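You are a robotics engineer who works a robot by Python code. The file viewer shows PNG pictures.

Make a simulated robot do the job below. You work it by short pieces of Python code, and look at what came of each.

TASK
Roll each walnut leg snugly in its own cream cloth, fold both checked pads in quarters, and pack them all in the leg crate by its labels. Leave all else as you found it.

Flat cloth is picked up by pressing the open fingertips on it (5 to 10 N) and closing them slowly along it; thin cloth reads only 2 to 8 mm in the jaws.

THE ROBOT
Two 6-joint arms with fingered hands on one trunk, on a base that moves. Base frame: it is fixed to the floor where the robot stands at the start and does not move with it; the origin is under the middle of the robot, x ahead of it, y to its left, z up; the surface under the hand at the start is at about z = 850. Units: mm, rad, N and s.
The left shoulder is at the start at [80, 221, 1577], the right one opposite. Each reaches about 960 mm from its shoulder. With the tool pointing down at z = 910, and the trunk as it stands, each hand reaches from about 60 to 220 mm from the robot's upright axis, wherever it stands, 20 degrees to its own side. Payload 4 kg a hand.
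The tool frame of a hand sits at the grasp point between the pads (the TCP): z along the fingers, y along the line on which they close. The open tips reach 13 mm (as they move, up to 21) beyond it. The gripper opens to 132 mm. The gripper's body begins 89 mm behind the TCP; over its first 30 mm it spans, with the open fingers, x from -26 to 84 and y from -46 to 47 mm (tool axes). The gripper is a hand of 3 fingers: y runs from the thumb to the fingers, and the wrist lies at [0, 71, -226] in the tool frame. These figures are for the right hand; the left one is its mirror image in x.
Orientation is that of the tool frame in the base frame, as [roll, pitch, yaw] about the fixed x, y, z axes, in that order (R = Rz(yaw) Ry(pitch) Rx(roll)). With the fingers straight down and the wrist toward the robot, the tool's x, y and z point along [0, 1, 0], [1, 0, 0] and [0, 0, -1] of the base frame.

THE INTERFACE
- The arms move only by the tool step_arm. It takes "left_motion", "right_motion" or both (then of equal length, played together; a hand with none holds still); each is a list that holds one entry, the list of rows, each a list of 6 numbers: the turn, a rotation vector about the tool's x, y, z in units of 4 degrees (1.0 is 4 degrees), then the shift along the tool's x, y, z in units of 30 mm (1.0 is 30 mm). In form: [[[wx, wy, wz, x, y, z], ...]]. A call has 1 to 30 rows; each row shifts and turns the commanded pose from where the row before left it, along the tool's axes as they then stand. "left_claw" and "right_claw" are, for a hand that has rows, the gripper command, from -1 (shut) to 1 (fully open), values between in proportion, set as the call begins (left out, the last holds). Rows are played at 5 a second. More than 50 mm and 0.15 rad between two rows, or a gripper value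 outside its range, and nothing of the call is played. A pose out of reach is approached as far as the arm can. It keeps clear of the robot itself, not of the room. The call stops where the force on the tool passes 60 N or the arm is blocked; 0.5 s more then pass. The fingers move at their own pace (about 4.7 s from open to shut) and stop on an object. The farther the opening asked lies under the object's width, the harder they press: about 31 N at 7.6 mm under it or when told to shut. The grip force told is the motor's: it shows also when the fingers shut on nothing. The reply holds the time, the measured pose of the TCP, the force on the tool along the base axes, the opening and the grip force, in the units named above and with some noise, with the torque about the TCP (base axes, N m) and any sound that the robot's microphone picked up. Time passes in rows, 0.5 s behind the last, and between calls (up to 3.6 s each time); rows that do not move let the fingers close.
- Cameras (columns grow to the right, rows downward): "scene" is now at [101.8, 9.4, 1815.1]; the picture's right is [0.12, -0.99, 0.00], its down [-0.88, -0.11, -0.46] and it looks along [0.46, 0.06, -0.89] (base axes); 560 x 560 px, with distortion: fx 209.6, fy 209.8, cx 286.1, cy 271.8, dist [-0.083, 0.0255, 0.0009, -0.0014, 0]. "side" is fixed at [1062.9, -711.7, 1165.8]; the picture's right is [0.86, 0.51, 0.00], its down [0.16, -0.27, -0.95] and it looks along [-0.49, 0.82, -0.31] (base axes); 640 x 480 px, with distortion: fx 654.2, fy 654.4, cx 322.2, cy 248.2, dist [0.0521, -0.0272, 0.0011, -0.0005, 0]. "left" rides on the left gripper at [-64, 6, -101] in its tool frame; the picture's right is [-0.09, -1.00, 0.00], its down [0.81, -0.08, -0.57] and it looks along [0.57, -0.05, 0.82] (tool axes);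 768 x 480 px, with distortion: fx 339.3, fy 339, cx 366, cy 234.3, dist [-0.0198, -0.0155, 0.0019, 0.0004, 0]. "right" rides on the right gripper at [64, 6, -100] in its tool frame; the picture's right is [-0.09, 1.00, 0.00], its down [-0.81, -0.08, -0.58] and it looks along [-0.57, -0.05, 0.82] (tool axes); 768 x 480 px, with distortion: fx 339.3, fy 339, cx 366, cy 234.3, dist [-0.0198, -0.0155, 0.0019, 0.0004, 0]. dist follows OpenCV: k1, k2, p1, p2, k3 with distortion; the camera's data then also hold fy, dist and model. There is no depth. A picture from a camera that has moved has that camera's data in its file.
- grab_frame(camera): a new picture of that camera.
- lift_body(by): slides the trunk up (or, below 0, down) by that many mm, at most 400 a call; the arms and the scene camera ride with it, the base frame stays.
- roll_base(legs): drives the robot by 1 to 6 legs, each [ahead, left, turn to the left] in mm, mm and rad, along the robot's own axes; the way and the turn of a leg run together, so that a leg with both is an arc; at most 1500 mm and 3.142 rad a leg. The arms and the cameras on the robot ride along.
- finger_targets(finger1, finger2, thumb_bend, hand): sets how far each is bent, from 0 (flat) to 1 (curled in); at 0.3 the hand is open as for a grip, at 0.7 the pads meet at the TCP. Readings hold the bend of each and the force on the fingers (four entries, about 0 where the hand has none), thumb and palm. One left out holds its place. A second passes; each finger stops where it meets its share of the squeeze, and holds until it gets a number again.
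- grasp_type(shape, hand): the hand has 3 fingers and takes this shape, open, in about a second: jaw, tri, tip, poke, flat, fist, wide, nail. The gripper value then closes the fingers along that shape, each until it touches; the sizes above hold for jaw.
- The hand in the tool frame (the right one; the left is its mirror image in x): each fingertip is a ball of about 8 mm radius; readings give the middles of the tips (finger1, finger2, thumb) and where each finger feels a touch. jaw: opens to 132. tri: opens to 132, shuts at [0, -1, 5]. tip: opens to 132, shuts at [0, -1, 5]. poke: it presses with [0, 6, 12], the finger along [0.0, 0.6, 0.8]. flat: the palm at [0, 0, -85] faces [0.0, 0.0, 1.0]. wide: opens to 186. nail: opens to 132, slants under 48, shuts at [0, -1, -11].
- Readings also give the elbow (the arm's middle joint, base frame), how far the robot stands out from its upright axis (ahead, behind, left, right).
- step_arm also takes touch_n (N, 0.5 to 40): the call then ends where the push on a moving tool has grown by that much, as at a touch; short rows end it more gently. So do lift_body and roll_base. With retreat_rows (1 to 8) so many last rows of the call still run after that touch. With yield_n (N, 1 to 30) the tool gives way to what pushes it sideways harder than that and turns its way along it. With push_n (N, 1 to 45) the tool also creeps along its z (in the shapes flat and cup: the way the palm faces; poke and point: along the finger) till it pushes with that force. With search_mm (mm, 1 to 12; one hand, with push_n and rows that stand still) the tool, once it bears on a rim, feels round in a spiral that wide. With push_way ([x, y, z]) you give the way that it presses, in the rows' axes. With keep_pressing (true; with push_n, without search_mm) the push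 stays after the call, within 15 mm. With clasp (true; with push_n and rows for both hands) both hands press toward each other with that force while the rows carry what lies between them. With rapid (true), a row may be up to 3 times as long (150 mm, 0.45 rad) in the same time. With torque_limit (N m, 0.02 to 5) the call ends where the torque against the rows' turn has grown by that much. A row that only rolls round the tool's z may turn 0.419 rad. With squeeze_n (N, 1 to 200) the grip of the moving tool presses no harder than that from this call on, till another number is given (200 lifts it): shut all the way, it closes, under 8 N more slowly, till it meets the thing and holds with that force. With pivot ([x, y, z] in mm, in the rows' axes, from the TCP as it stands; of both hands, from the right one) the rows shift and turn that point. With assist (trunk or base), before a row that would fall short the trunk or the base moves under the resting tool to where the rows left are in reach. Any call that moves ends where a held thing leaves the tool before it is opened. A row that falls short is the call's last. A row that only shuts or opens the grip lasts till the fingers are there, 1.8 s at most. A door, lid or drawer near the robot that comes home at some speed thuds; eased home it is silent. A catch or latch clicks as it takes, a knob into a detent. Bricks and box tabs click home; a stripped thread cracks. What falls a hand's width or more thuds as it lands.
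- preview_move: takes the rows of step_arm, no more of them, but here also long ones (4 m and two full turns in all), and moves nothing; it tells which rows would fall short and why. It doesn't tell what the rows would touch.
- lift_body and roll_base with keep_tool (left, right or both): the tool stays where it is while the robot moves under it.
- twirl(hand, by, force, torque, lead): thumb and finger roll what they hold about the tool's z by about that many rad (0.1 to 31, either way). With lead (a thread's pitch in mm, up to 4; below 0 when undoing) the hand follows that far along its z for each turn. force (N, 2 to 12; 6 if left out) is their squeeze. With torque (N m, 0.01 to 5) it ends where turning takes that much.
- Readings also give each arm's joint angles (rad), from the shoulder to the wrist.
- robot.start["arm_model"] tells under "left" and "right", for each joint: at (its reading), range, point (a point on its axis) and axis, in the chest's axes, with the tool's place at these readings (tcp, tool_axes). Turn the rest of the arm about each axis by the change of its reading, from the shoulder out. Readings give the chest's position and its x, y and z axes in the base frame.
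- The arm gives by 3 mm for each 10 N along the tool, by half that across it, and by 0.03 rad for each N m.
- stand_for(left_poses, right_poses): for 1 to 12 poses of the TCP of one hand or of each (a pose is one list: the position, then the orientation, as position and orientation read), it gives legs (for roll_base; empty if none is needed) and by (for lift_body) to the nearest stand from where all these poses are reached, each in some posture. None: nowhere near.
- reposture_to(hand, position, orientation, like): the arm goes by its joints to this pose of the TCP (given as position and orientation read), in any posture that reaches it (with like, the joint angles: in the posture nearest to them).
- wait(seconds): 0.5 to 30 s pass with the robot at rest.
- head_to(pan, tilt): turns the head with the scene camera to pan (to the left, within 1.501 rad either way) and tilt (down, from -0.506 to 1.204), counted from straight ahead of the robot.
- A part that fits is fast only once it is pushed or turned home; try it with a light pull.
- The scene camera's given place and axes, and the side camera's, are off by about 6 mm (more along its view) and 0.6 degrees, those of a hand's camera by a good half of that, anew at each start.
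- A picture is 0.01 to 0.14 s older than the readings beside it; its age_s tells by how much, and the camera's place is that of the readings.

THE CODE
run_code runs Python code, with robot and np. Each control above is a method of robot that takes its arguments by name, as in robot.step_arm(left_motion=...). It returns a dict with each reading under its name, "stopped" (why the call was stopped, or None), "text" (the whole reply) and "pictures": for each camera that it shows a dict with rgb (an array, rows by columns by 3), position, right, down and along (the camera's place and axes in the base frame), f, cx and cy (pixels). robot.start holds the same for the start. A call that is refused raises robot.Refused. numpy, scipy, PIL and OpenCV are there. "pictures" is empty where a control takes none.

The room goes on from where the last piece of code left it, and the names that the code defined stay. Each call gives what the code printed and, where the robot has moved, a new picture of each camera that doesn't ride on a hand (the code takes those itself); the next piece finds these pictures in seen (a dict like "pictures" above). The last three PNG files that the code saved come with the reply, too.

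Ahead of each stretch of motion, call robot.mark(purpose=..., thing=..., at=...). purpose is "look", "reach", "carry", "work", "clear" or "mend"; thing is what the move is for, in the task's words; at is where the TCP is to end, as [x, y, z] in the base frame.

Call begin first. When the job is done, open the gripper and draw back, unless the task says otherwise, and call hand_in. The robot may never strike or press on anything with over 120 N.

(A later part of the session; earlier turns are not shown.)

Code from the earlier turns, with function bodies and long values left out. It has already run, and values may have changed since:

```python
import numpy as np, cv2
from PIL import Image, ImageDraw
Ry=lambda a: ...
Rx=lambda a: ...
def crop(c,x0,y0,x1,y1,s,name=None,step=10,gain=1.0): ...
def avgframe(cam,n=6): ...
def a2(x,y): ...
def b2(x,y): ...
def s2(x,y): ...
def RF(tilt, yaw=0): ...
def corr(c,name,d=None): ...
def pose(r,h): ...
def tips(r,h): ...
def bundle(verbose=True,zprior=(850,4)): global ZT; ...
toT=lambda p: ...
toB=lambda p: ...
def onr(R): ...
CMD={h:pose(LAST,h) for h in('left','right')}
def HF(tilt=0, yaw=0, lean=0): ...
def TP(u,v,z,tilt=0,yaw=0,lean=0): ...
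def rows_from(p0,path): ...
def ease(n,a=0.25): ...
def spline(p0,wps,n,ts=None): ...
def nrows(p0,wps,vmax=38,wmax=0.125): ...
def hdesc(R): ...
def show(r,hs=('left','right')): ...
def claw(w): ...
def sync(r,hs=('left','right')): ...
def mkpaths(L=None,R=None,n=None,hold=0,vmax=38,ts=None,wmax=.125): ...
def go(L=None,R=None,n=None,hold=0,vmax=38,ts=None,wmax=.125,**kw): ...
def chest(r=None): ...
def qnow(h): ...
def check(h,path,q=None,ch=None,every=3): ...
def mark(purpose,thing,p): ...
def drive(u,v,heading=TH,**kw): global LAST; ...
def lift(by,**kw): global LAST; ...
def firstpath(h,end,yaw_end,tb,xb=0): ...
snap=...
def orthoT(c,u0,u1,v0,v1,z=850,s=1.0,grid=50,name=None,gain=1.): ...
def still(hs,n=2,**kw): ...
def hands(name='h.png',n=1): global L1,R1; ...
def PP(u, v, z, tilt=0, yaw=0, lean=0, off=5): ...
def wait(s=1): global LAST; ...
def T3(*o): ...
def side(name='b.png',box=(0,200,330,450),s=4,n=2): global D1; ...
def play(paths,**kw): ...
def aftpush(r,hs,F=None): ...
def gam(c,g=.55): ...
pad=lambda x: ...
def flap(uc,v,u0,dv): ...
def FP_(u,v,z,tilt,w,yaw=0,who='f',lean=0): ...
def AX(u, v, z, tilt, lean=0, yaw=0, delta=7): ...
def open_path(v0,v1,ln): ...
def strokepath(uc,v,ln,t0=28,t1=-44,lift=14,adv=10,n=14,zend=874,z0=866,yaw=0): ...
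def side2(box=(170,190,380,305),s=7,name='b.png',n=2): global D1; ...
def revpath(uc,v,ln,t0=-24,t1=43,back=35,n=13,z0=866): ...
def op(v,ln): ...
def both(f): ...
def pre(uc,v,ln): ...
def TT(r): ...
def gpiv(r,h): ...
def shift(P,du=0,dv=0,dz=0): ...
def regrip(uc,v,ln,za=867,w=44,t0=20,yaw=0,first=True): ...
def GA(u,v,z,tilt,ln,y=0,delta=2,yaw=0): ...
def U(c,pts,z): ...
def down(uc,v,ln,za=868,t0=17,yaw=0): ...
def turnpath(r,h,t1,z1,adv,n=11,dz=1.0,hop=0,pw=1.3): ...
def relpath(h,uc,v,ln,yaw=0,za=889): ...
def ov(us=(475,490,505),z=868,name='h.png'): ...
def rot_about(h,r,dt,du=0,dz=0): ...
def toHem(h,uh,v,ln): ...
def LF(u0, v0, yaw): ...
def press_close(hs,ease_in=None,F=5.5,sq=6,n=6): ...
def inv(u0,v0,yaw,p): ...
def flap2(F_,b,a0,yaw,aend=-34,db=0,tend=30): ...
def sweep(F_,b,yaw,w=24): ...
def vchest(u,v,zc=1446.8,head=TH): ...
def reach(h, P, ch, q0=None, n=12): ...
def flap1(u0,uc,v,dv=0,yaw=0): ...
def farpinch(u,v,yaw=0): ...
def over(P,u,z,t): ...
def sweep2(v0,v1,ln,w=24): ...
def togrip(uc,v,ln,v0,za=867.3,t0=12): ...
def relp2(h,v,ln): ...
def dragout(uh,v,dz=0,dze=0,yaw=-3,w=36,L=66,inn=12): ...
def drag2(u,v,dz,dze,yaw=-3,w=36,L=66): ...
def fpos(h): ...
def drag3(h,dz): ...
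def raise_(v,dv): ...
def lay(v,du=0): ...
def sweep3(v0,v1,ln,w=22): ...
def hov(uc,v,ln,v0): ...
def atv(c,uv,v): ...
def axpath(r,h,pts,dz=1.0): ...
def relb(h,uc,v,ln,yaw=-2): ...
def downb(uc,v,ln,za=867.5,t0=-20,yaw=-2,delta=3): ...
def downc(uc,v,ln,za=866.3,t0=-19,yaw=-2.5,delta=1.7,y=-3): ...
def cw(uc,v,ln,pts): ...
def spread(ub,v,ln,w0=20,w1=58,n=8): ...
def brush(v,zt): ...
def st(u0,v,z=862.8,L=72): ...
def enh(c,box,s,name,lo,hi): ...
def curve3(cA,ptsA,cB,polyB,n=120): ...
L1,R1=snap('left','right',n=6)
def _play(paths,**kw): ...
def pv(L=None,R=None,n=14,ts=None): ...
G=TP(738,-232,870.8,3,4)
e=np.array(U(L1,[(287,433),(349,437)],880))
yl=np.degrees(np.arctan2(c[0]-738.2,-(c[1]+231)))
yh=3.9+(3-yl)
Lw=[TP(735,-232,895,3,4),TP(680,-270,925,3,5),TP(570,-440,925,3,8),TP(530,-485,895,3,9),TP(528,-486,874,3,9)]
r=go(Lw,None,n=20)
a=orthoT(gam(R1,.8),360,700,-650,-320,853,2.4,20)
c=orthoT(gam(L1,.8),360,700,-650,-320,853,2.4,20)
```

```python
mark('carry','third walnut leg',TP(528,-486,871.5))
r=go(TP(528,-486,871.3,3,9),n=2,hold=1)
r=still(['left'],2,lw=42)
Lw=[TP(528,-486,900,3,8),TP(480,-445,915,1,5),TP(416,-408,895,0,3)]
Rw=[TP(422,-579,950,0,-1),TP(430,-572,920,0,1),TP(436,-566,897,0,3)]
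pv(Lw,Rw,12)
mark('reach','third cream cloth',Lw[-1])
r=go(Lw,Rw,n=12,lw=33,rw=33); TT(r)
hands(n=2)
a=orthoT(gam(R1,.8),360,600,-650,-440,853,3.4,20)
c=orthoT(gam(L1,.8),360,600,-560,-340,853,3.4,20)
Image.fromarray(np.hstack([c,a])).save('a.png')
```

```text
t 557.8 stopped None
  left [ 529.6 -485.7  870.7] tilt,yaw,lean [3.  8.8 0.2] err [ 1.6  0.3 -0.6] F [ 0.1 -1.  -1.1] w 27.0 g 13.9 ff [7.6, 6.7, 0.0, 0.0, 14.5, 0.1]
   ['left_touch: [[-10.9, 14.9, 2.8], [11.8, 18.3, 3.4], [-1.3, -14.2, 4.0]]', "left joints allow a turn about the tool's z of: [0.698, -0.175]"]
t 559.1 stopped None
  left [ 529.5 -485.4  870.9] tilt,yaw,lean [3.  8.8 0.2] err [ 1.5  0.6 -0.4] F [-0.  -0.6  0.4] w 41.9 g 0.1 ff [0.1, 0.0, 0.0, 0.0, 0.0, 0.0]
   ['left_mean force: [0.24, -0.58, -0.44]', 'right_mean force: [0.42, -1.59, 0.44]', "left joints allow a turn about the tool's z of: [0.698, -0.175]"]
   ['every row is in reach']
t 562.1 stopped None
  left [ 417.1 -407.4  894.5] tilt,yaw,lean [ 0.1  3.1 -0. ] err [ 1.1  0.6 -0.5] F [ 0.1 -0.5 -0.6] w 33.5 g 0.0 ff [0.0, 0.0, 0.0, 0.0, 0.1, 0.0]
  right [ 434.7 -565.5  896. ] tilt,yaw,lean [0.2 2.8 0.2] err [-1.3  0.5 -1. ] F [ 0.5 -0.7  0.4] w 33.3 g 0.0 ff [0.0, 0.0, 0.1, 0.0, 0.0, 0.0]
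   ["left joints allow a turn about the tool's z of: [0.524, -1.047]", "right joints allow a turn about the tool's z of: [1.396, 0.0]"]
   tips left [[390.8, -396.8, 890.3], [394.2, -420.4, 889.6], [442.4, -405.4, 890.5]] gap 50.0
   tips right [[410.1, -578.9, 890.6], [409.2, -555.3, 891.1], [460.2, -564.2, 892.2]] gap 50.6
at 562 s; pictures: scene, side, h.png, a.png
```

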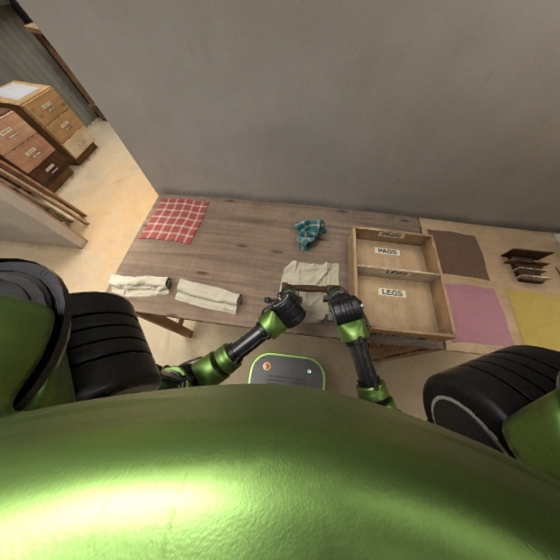

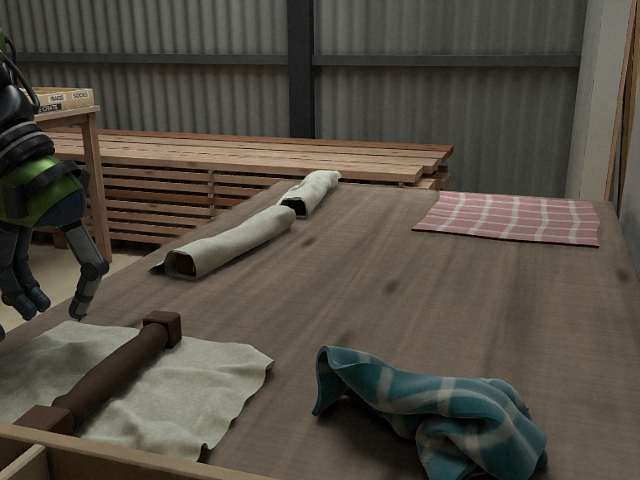

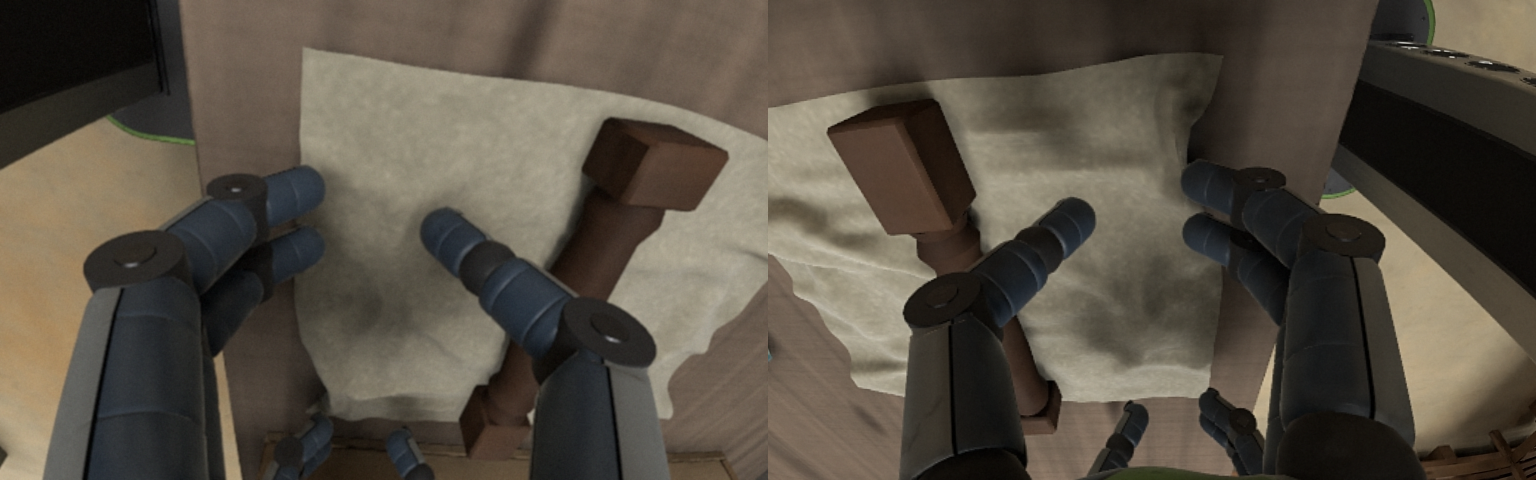

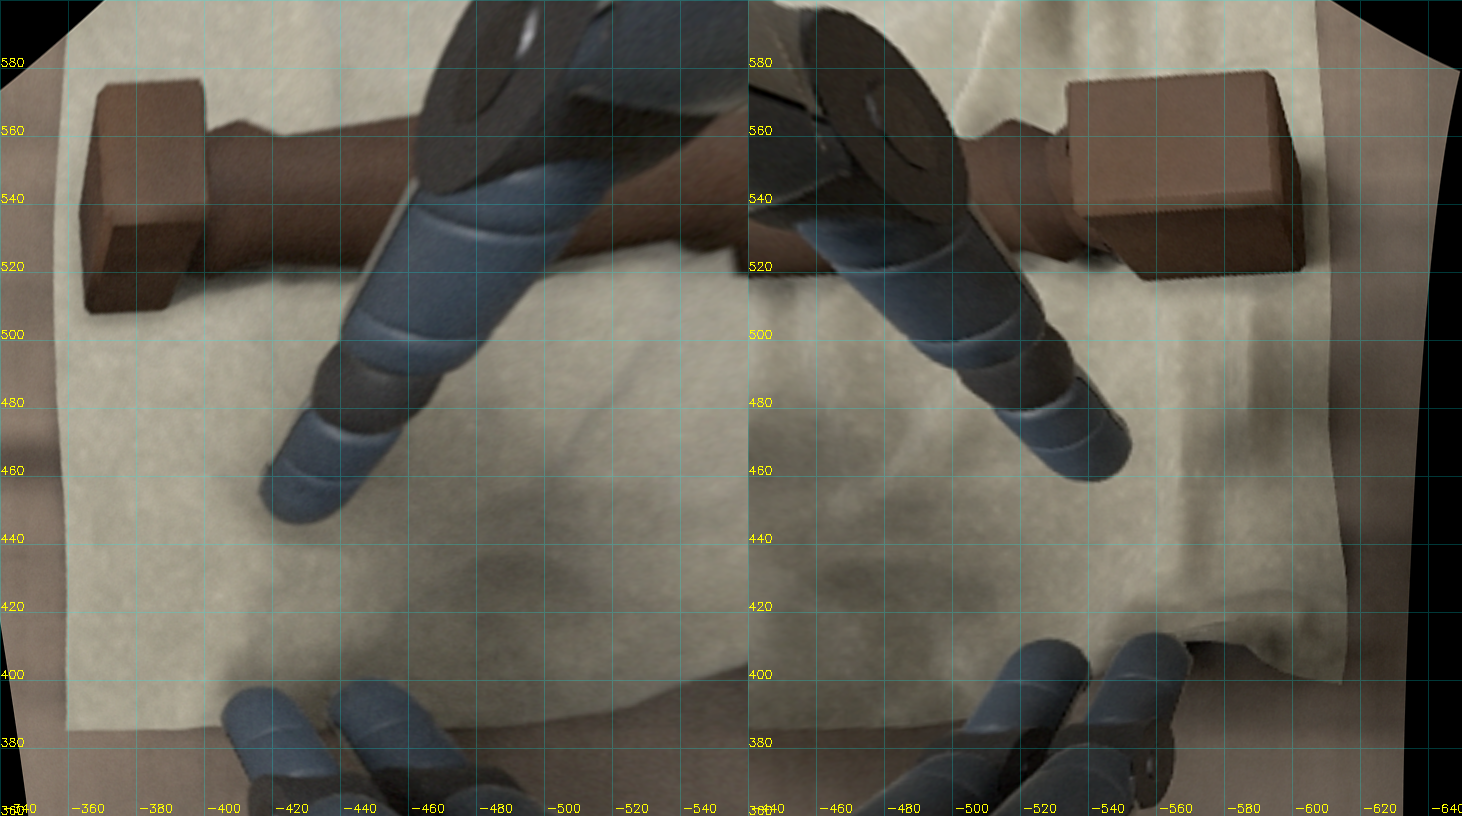

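```python
Lp=TP(414.5,-408,865.8,0,2); Rp=TP(435,-566,866.2,0,4)
mark('reach','third cream cloth',Lp)
r=go(Lp,Rp,n=5)
r=press_close(['left','right'],{'left':(4,-3),'right':(4,3)})
hands(n=2)
a=orthoT(gam(R1,.8),360,600,-650,-440,853,3.4,20)
c=orthoT(gam(L1,.8),360,600,-560,-340,853,3.4,20)
Image.fromarray(np.hstack([c,a])).save('a.png')
```

```text
t 564.1 stopped None
  left [ 415.2 -407.3  865.5] tilt,yaw,lean [ 0.   2.2 -0. ] err [ 0.7  0.7 -0.3] F [ 0.  -0.7  0.5] w 33.5 g 0.1 ff [0.1, 0.1, 0.0, 0.0, 0.1, 0.0]
  right [ 434.2 -565.6  865.4] tilt,yaw,lean [0.1 3.7 0.2] err [-0.8  0.4 -0.8] F [-0.6 -0.4  4.7] w 33.3 g 0.0 ff [0.1, 0.1, 0.0, 0.1, 0.1, 0.1]
   ["left joints allow a turn about the tool's z of: [0.524, -1.047]", "right joints allow a turn about the tool's z of: [1.571, 0.0]"]
t 564.9 stopped None
  left [ 415.5 -407.6  864.7] tilt,yaw,lean [0.  2.2 0.1] err [ 1.   0.4 -1.1] F [-1.2  0.5  6.8] w 34.1 g 0.0 ff [0.0, 0.0, 0.1, 0.1, 0.0, 0.0]
  right [ 433.9 -565.6  865.3] tilt,yaw,lean [0.1 3.7 0.2] err [-1.1  0.4 -0.9] F [-0.3 -0.9  4.9] w 33.3 g 0.0 ff [0.0, 0.0, 0.0, 0.0, 0.0, 0.0]
   ['left_mean force: [-0.86, -0.14, 4.18]', 'right_mean force: [-0.34, -0.82, 4.51]', "left joints allow a turn about the tool's z of: [0.524, -1.047]", "right joints allow a turn about the tool's z of: [1.571, 0.0]"]
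t 566.8 stopped None
  left [ 420.1 -411.1  865.7] tilt,yaw,lean [ 0.3  2.2 -0.1] err [ 0.6 -0.5  2.6] F [-0.5 -0.1  7.2] w 0.0 g 1.4 ff [0.0, 0.1, 0.0, 0.1, 0.0, 0.1]
  right [ 438.5 -563.1  866.4] tilt,yaw,lean [0.3 3.7 0.2] err [ 0.7 -0.6  2.7] F [ 0.7 -0.2  7.5] w 0.0 g 0.0 ff [0.1, 0.0, 0.0, 0.0, 0.0, 0.0]
   ["left joints allow a turn about the tool's z of: [0.524, -1.047]", "right joints allow a turn about the tool's z of: [1.571, 0.0]"]
   tips left [[414.0, -399.2, 859.6], [415.1, -422.8, 859.3], [428.2, -410.5, 860.8]] gap 13.7
   tips right [[434.5, -575.5, 859.4], [431.0, -552.1, 860.2], [444.4, -562.7, 862.0]] gap 11.8
at 567 s; pictures: scene, side, h.png, a.png
```

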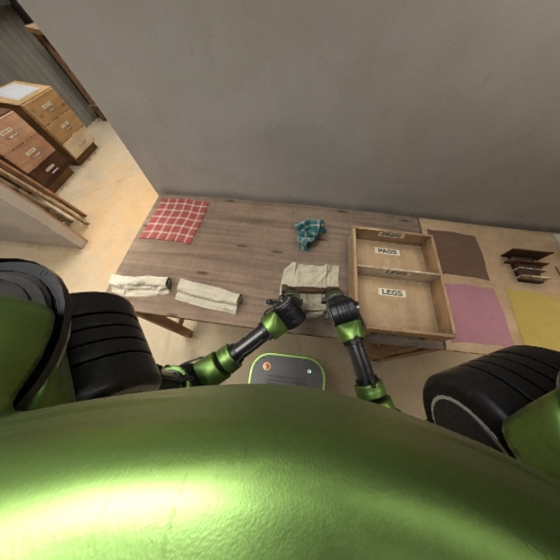

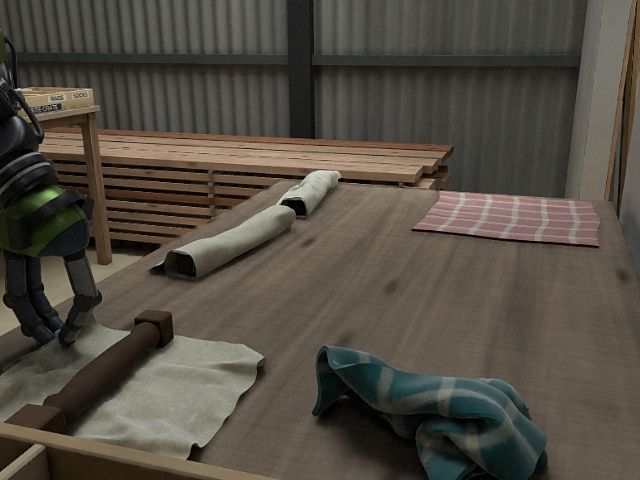

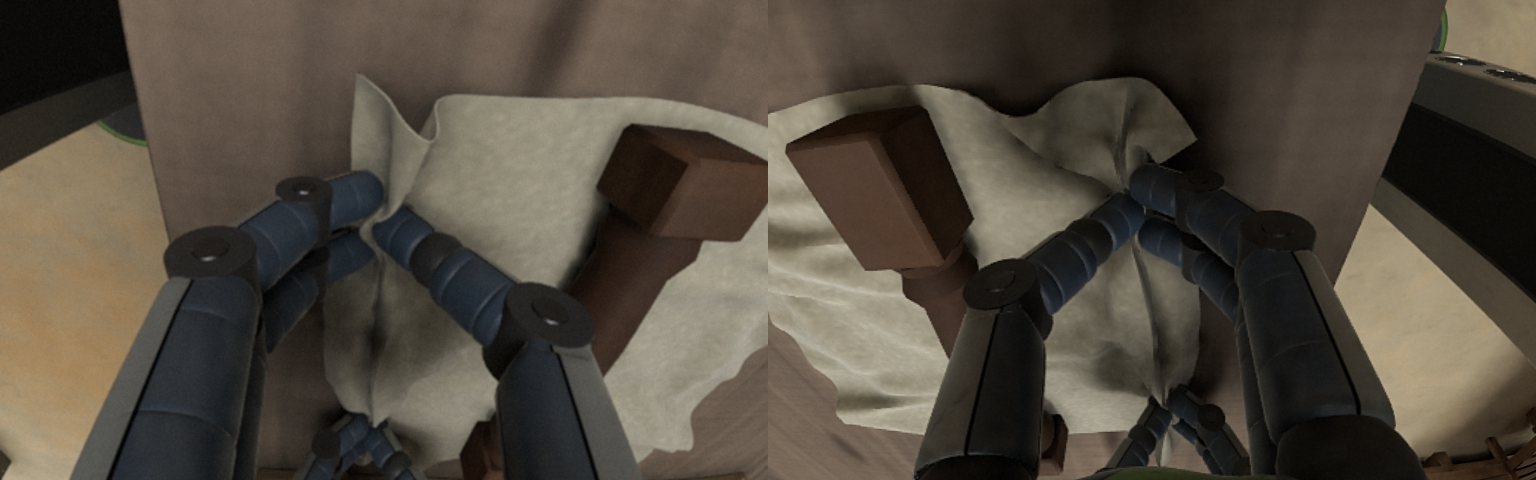

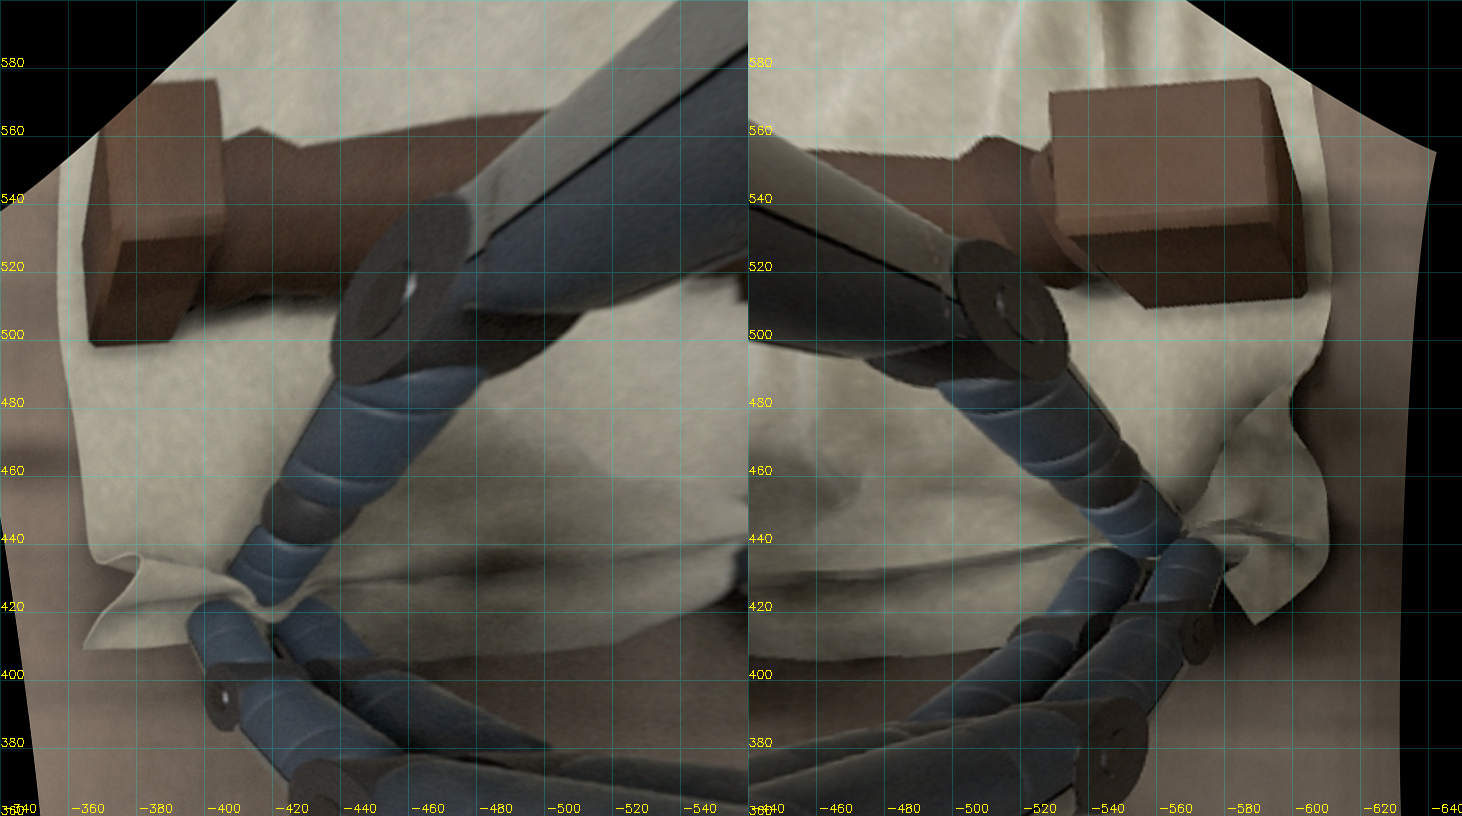

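```python
F_=LF(520.5,-485,3.4)
pl=[(-93,868,-1,80),(-78,893,-6,80),(-45,915,-14,81),(-10,916,-22,82),(15,903,-28,82),(28,894,-32,82)]
pr=[(-85,868,-1,-73),(-70,891,-6,-74),(-42,912,-14,-75),(-10,914,-22,-76),(12,903,-28,-77),(24,895,-32,-77)]
Lw=[PP(*F_(a,b),z,t,2.5) for a,z,t,b in pl]; Rw=[PP(*F_(a,b),z,t,y) for (a,z,t,b),y in zip(pr,(3.5,3,2.5,2,2,2))]
ts=[0,1,3,6,8.7,11,12.5]
pv(Lw,Rw,16,ts)
```

```text
['every row is in reach']
at 567 s; pictures: scene, side
```

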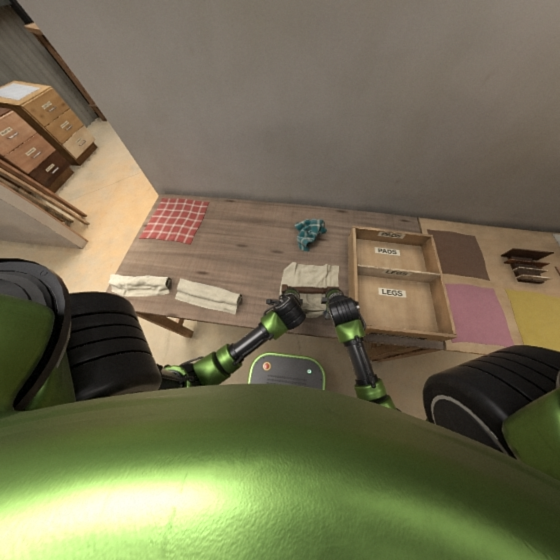

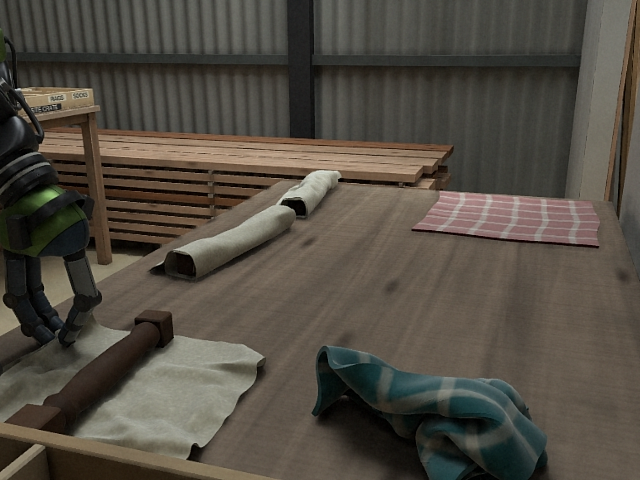

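```python
mark('work','third cream cloth',Lw[-1])
r=go(Lw,Rw,n=16,ts=ts); TT(r)
hands(n=2); side2((0,280,300,470),4,'b.png')
```

```text
t 570.9 stopped None
  left [ 546.3 -400.6  896.8] tilt,yaw,lean [-31.8   2.6  -0. ] err [ 0.1  0.7 -1.4] F [ 1.  -2.3  1.2] w 0.0 g 6.0 ff [0.1, 0.0, 0.0, 0.0, 0.0, 0.0]
  right [ 551.4 -560.6  898. ] tilt,yaw,lean [-31.7   2.2   0.1] err [-0.3 -0.3 -1.2] F [0.3 0.4 0.3] w 0.0 g 5.7 ff [0.0, 0.0, 0.0, 0.0, 0.1, 0.0]
   ["left joints allow a turn about the tool's z of: [0.349, -0.873]", "right joints allow a turn about the tool's z of: [1.047, 0.0]"]
   tips left [[538.9, -389.3, 894.6], [538.8, -412.5, 894.3], [550.0, -400.5, 888.9]] gap 12.4
   tips right [[545.8, -572.5, 894.0], [542.2, -549.2, 896.2], [552.9, -561.2, 891.4]] gap 9.4
at 571 s; pictures: scene, side, h.png, b.png
```

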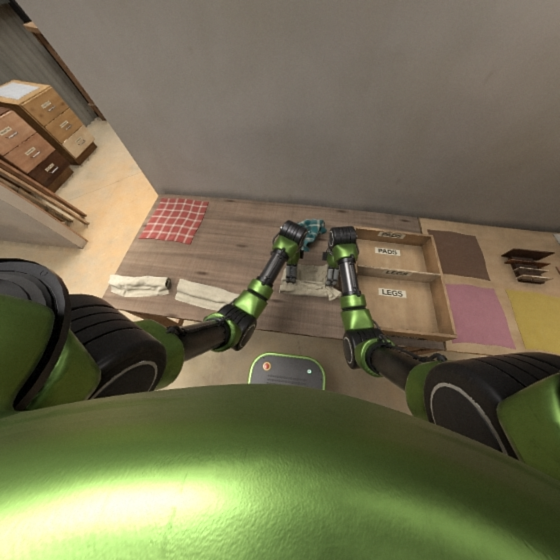

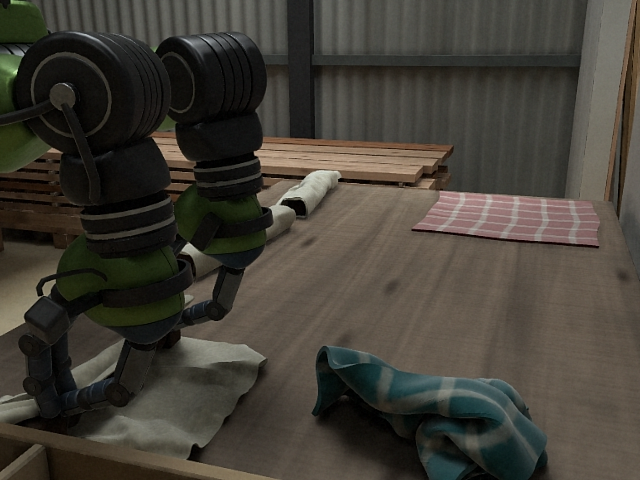

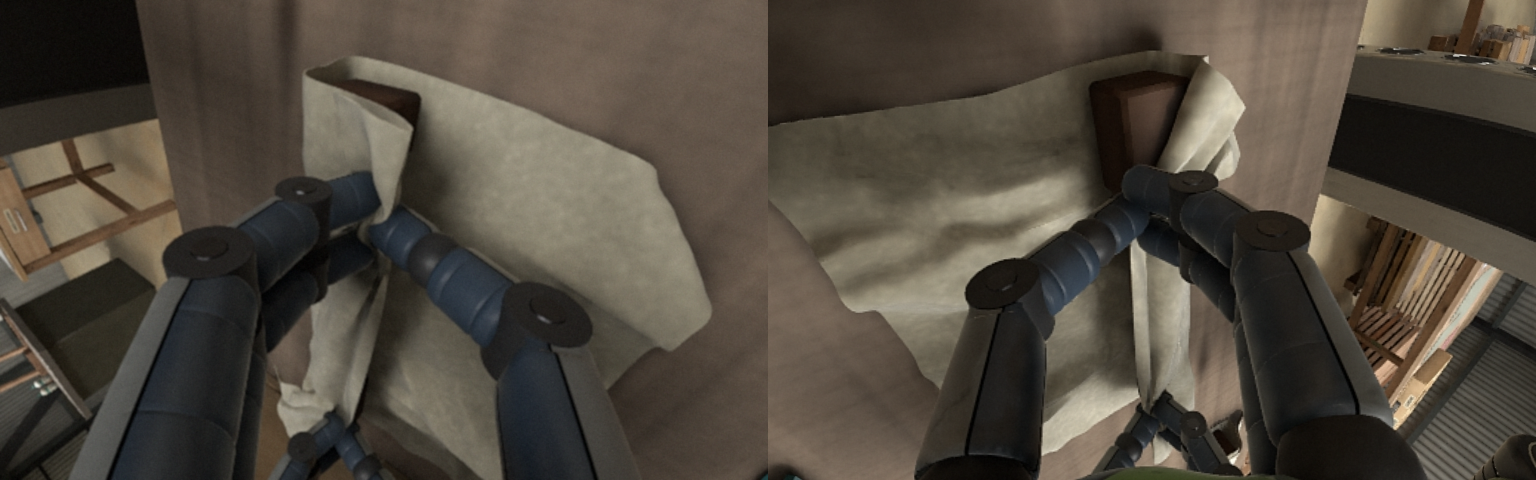

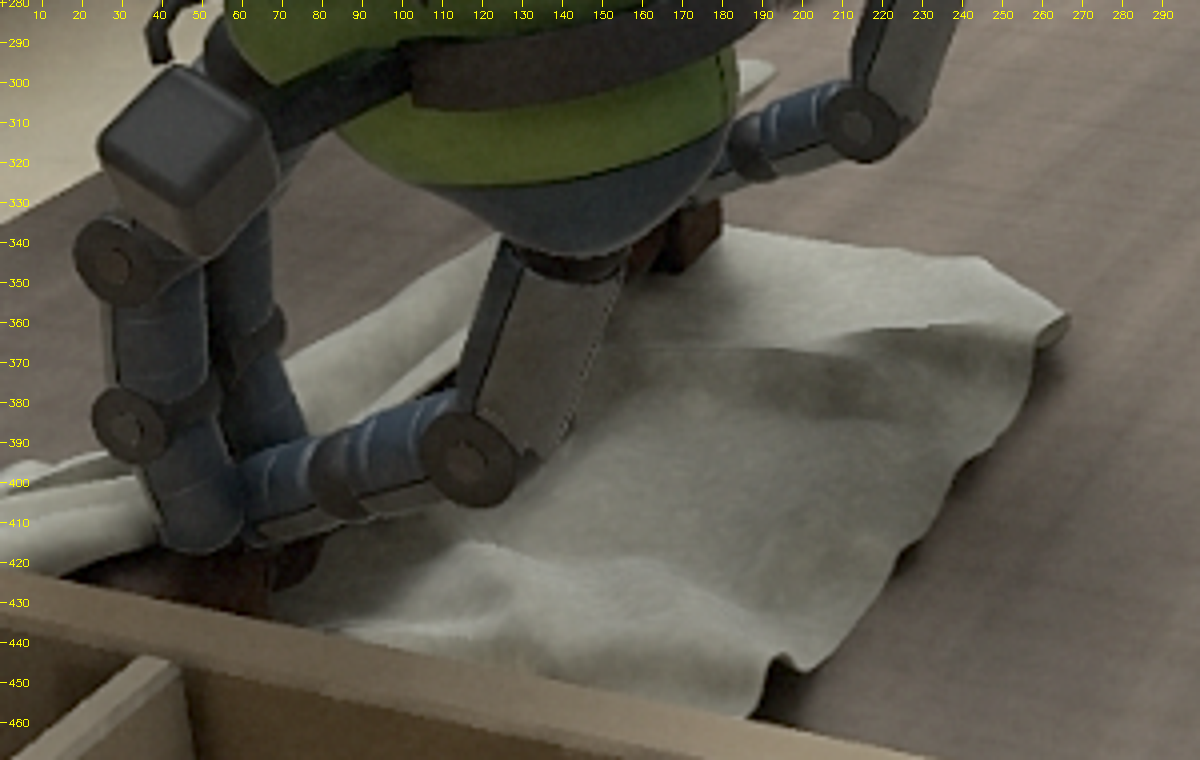

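```python
hands(n=4)
crop(gam(R1,.75),290,30,520,260,4.5,'a.png')
crop(gam(L1,.75),240,330,420,480,6,'b.png')
crop(gam(L1,.75),270,40,470,260,4.5,'c.png')
print('leg right end',U(R1,[(325,84),(338,92),(420,79),(372,70)],882))
print('left end',U(L1,[(420,95),(340,85)],882))
```

```text
leg right end [[555.9, -607.2, 882.0], [551.4, -604.0, 882.0], [515.6, -603.2, 882.0], [537.3, -609.1, 882.0]]
left end [[547.7, -357.2, 882.0], [518.5, -361.1, 882.0]]
at 571 s; pictures: a.png, b.png, c.png
```

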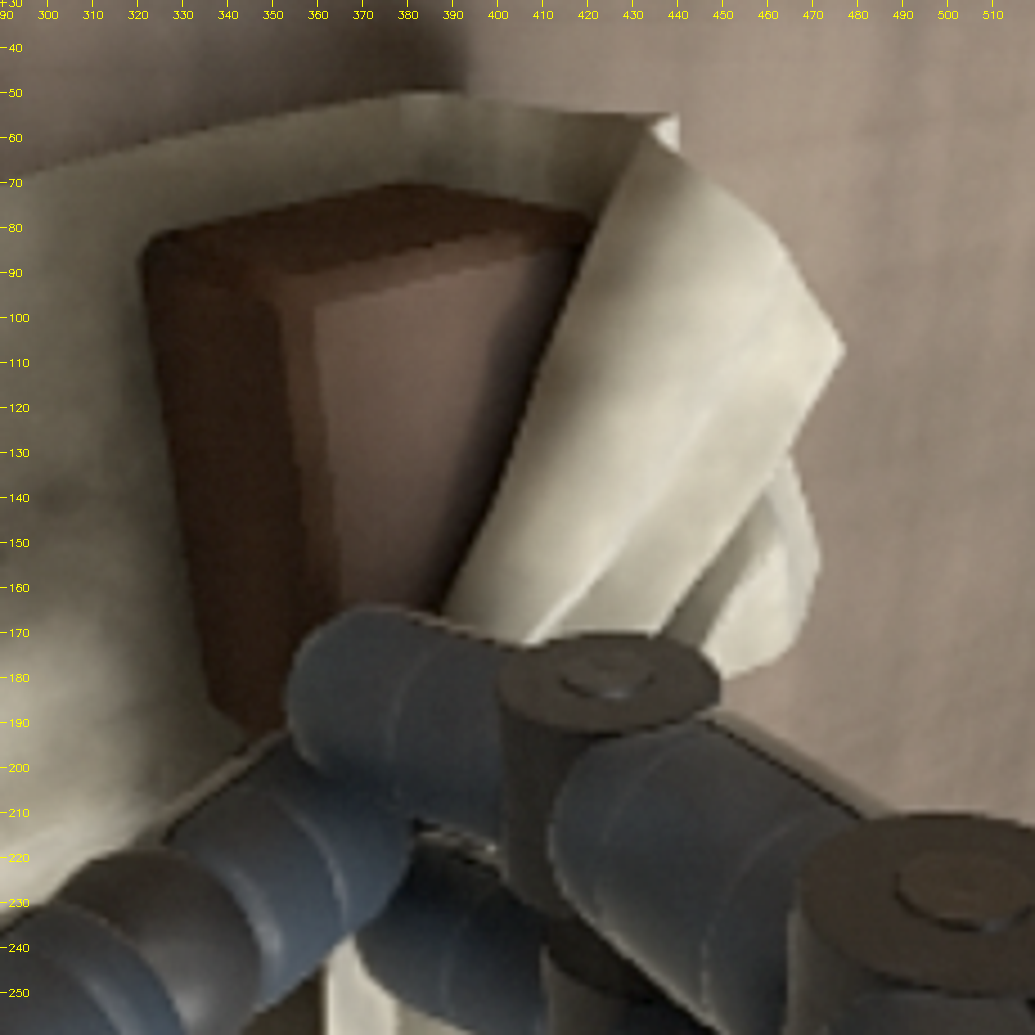

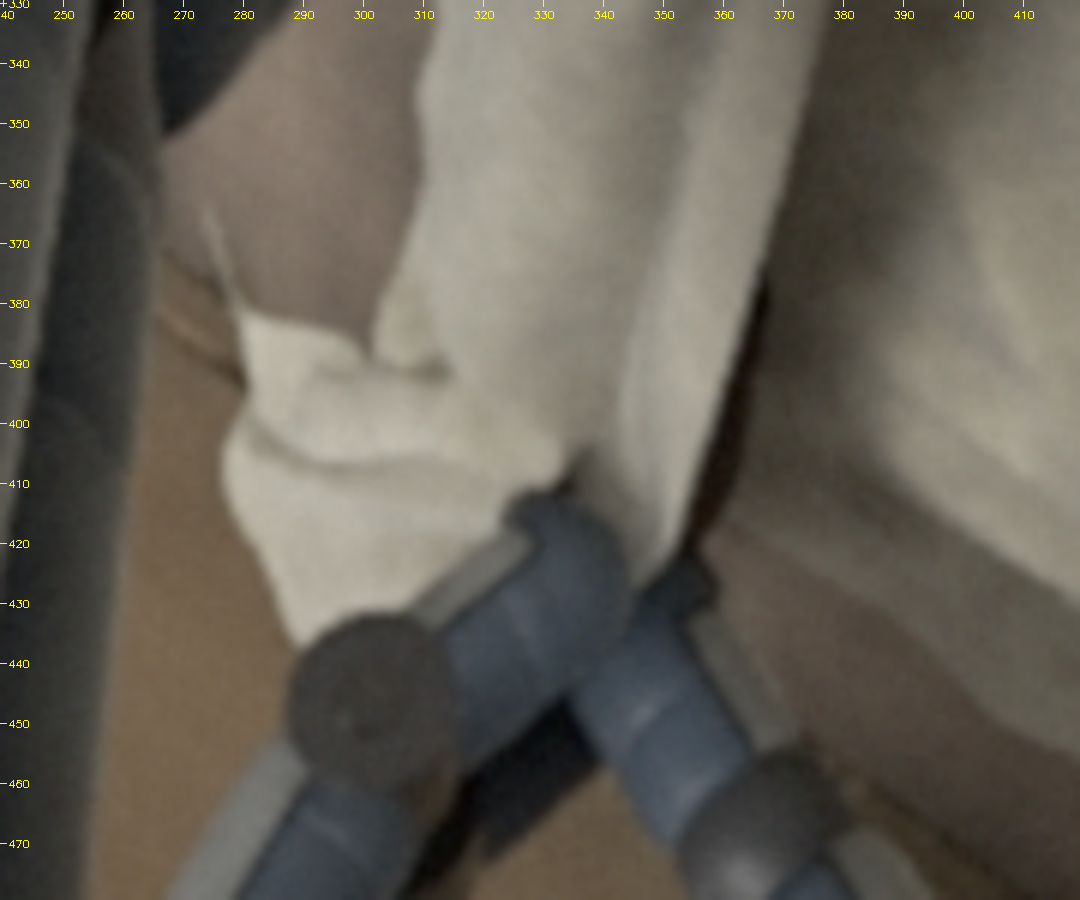

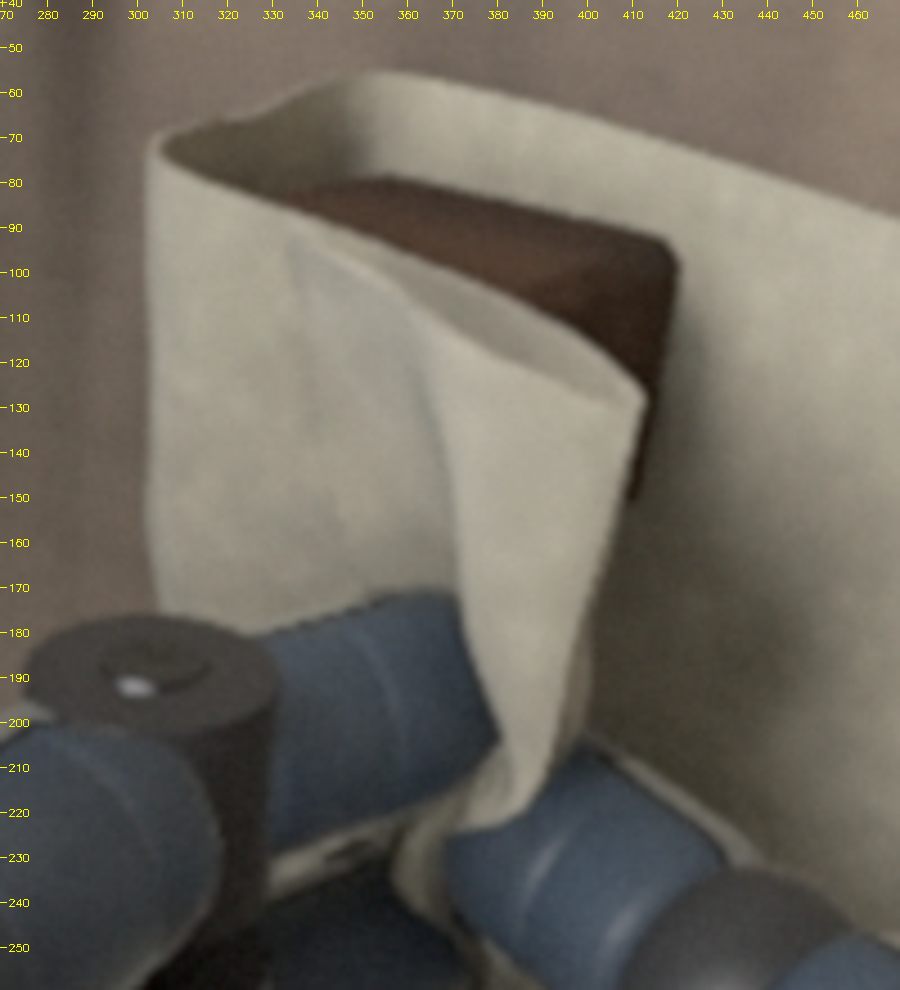

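```python
mark('clear','third cream cloth',shift(CMD['left'],16,0,26))
Lw=[shift(CMD['left'],9,-2,-1),shift(CMD['left'],15,-2,6),PP(*F_(42,81),922,-22,2.5)]
Rw=[shift(CMD['right'],9,1,0),shift(CMD['right'],15,1,7),PP(*F_(38,-77),922,-22,2)]
r=go(Lw,Rw,n=8,ts=[0,3,5,8],lw=24,rw=24); TT(r)
hands(n=3); side2((0,280,300,470),4,'b.png')
```

```text
t 573.0 stopped None
  left [ 559.9 -401.   925.1] tilt,yaw,lean [-22.1   2.6  -0. ] err [ 0.4  0.6 -1.5] F [ 0.9 -0.5  1. ] w 23.1 g 0.1 ff [0.1, 0.0, 0.0, 0.0, 0.0, 0.0]
  right [ 564.9 -559.5  926.2] tilt,yaw,lean [-21.9   2.1   0.3] err [-0.   0.1 -0.4] F [ 0.5 -0.5  0.5] w 23.1 g 0.1 ff [0.0, 0.0, 0.0, 0.0, 0.0, 0.0]
   ["left joints allow a turn about the tool's z of: [0.349, -0.873]", "right joints allow a turn about the tool's z of: [1.047, 0.0]"]
   tips left [[538.9, -389.2, 928.8], [540.3, -413.9, 928.1], [578.7, -399.7, 913.6]] gap 41.9
   tips right [[544.2, -572.8, 928.4], [543.3, -548.1, 928.6], [582.9, -558.6, 915.1]] gap 41.3
at 573 s; pictures: scene, side, h.png, b.png
```

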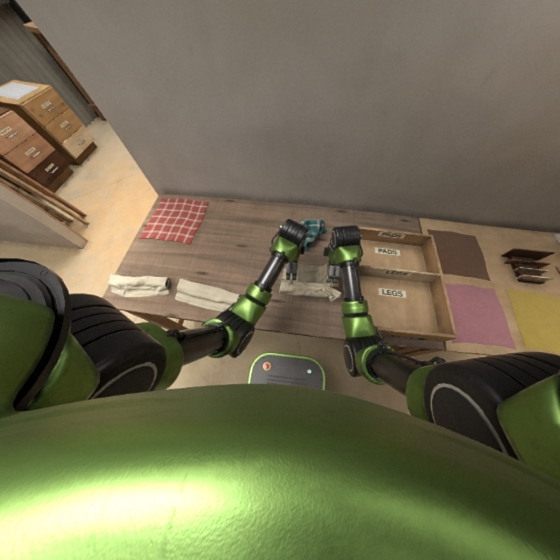

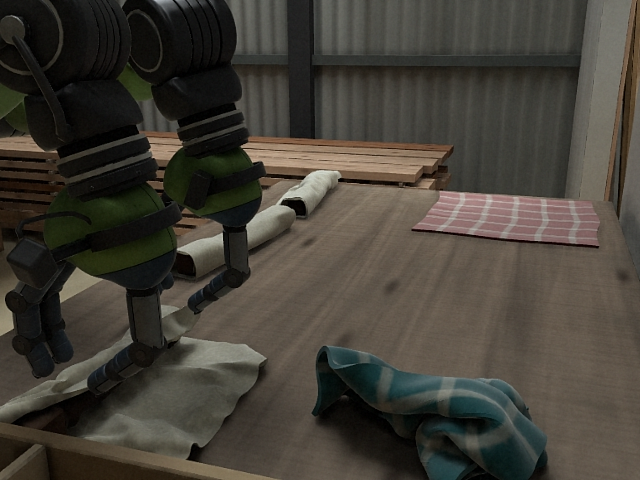

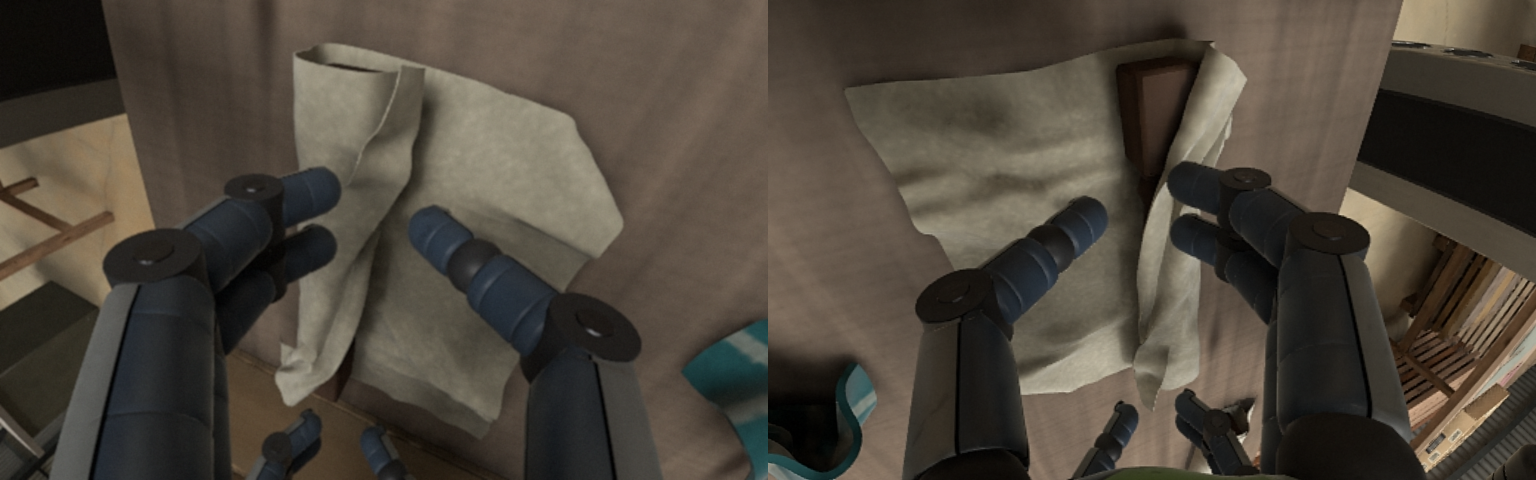

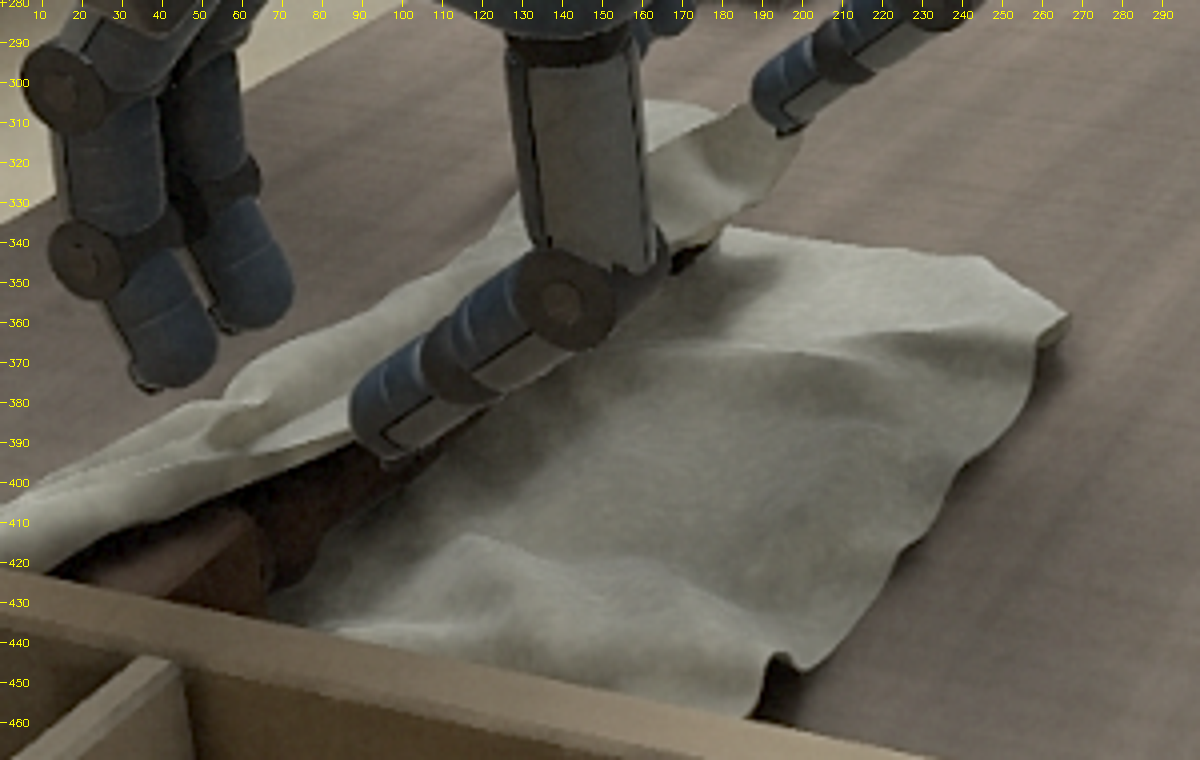

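```python
hands(n=6)
crop(gam(R1,.75),330,25,510,255,4.5,'a.png')
crop(gam(L1,.75),250,240,400,430,5.5,'b.png')
S=snap('scene',n=6)[0]
Image.fromarray(orthoT(S,440,700,-650,-330,885,3,20,gain=1.1)).save('c.png')
print(toT(R1['position']),toT(L1['position']))
print('corner',T3((R1,(478,78)),(L1,(291,405))))
print(T3((R1,(463,120)),(L1,(276,378))), T3((R1,(460,137)),(L1,(281,344))))
```

```text
[ 602.85 -627.88 1028.32] [ 585.62 -334.72 1017.69]
corner (array([ 511.7, -599.8,  904. ]), array([5.2, 5.2]))
(array([ 501.8, -579.4,  895.7]), array([2.1, 2.1])) (array([ 492.6, -564.7,  878.7]), array([0., 0.]))
at 573 s; pictures: a.png, b.png, c.png
```

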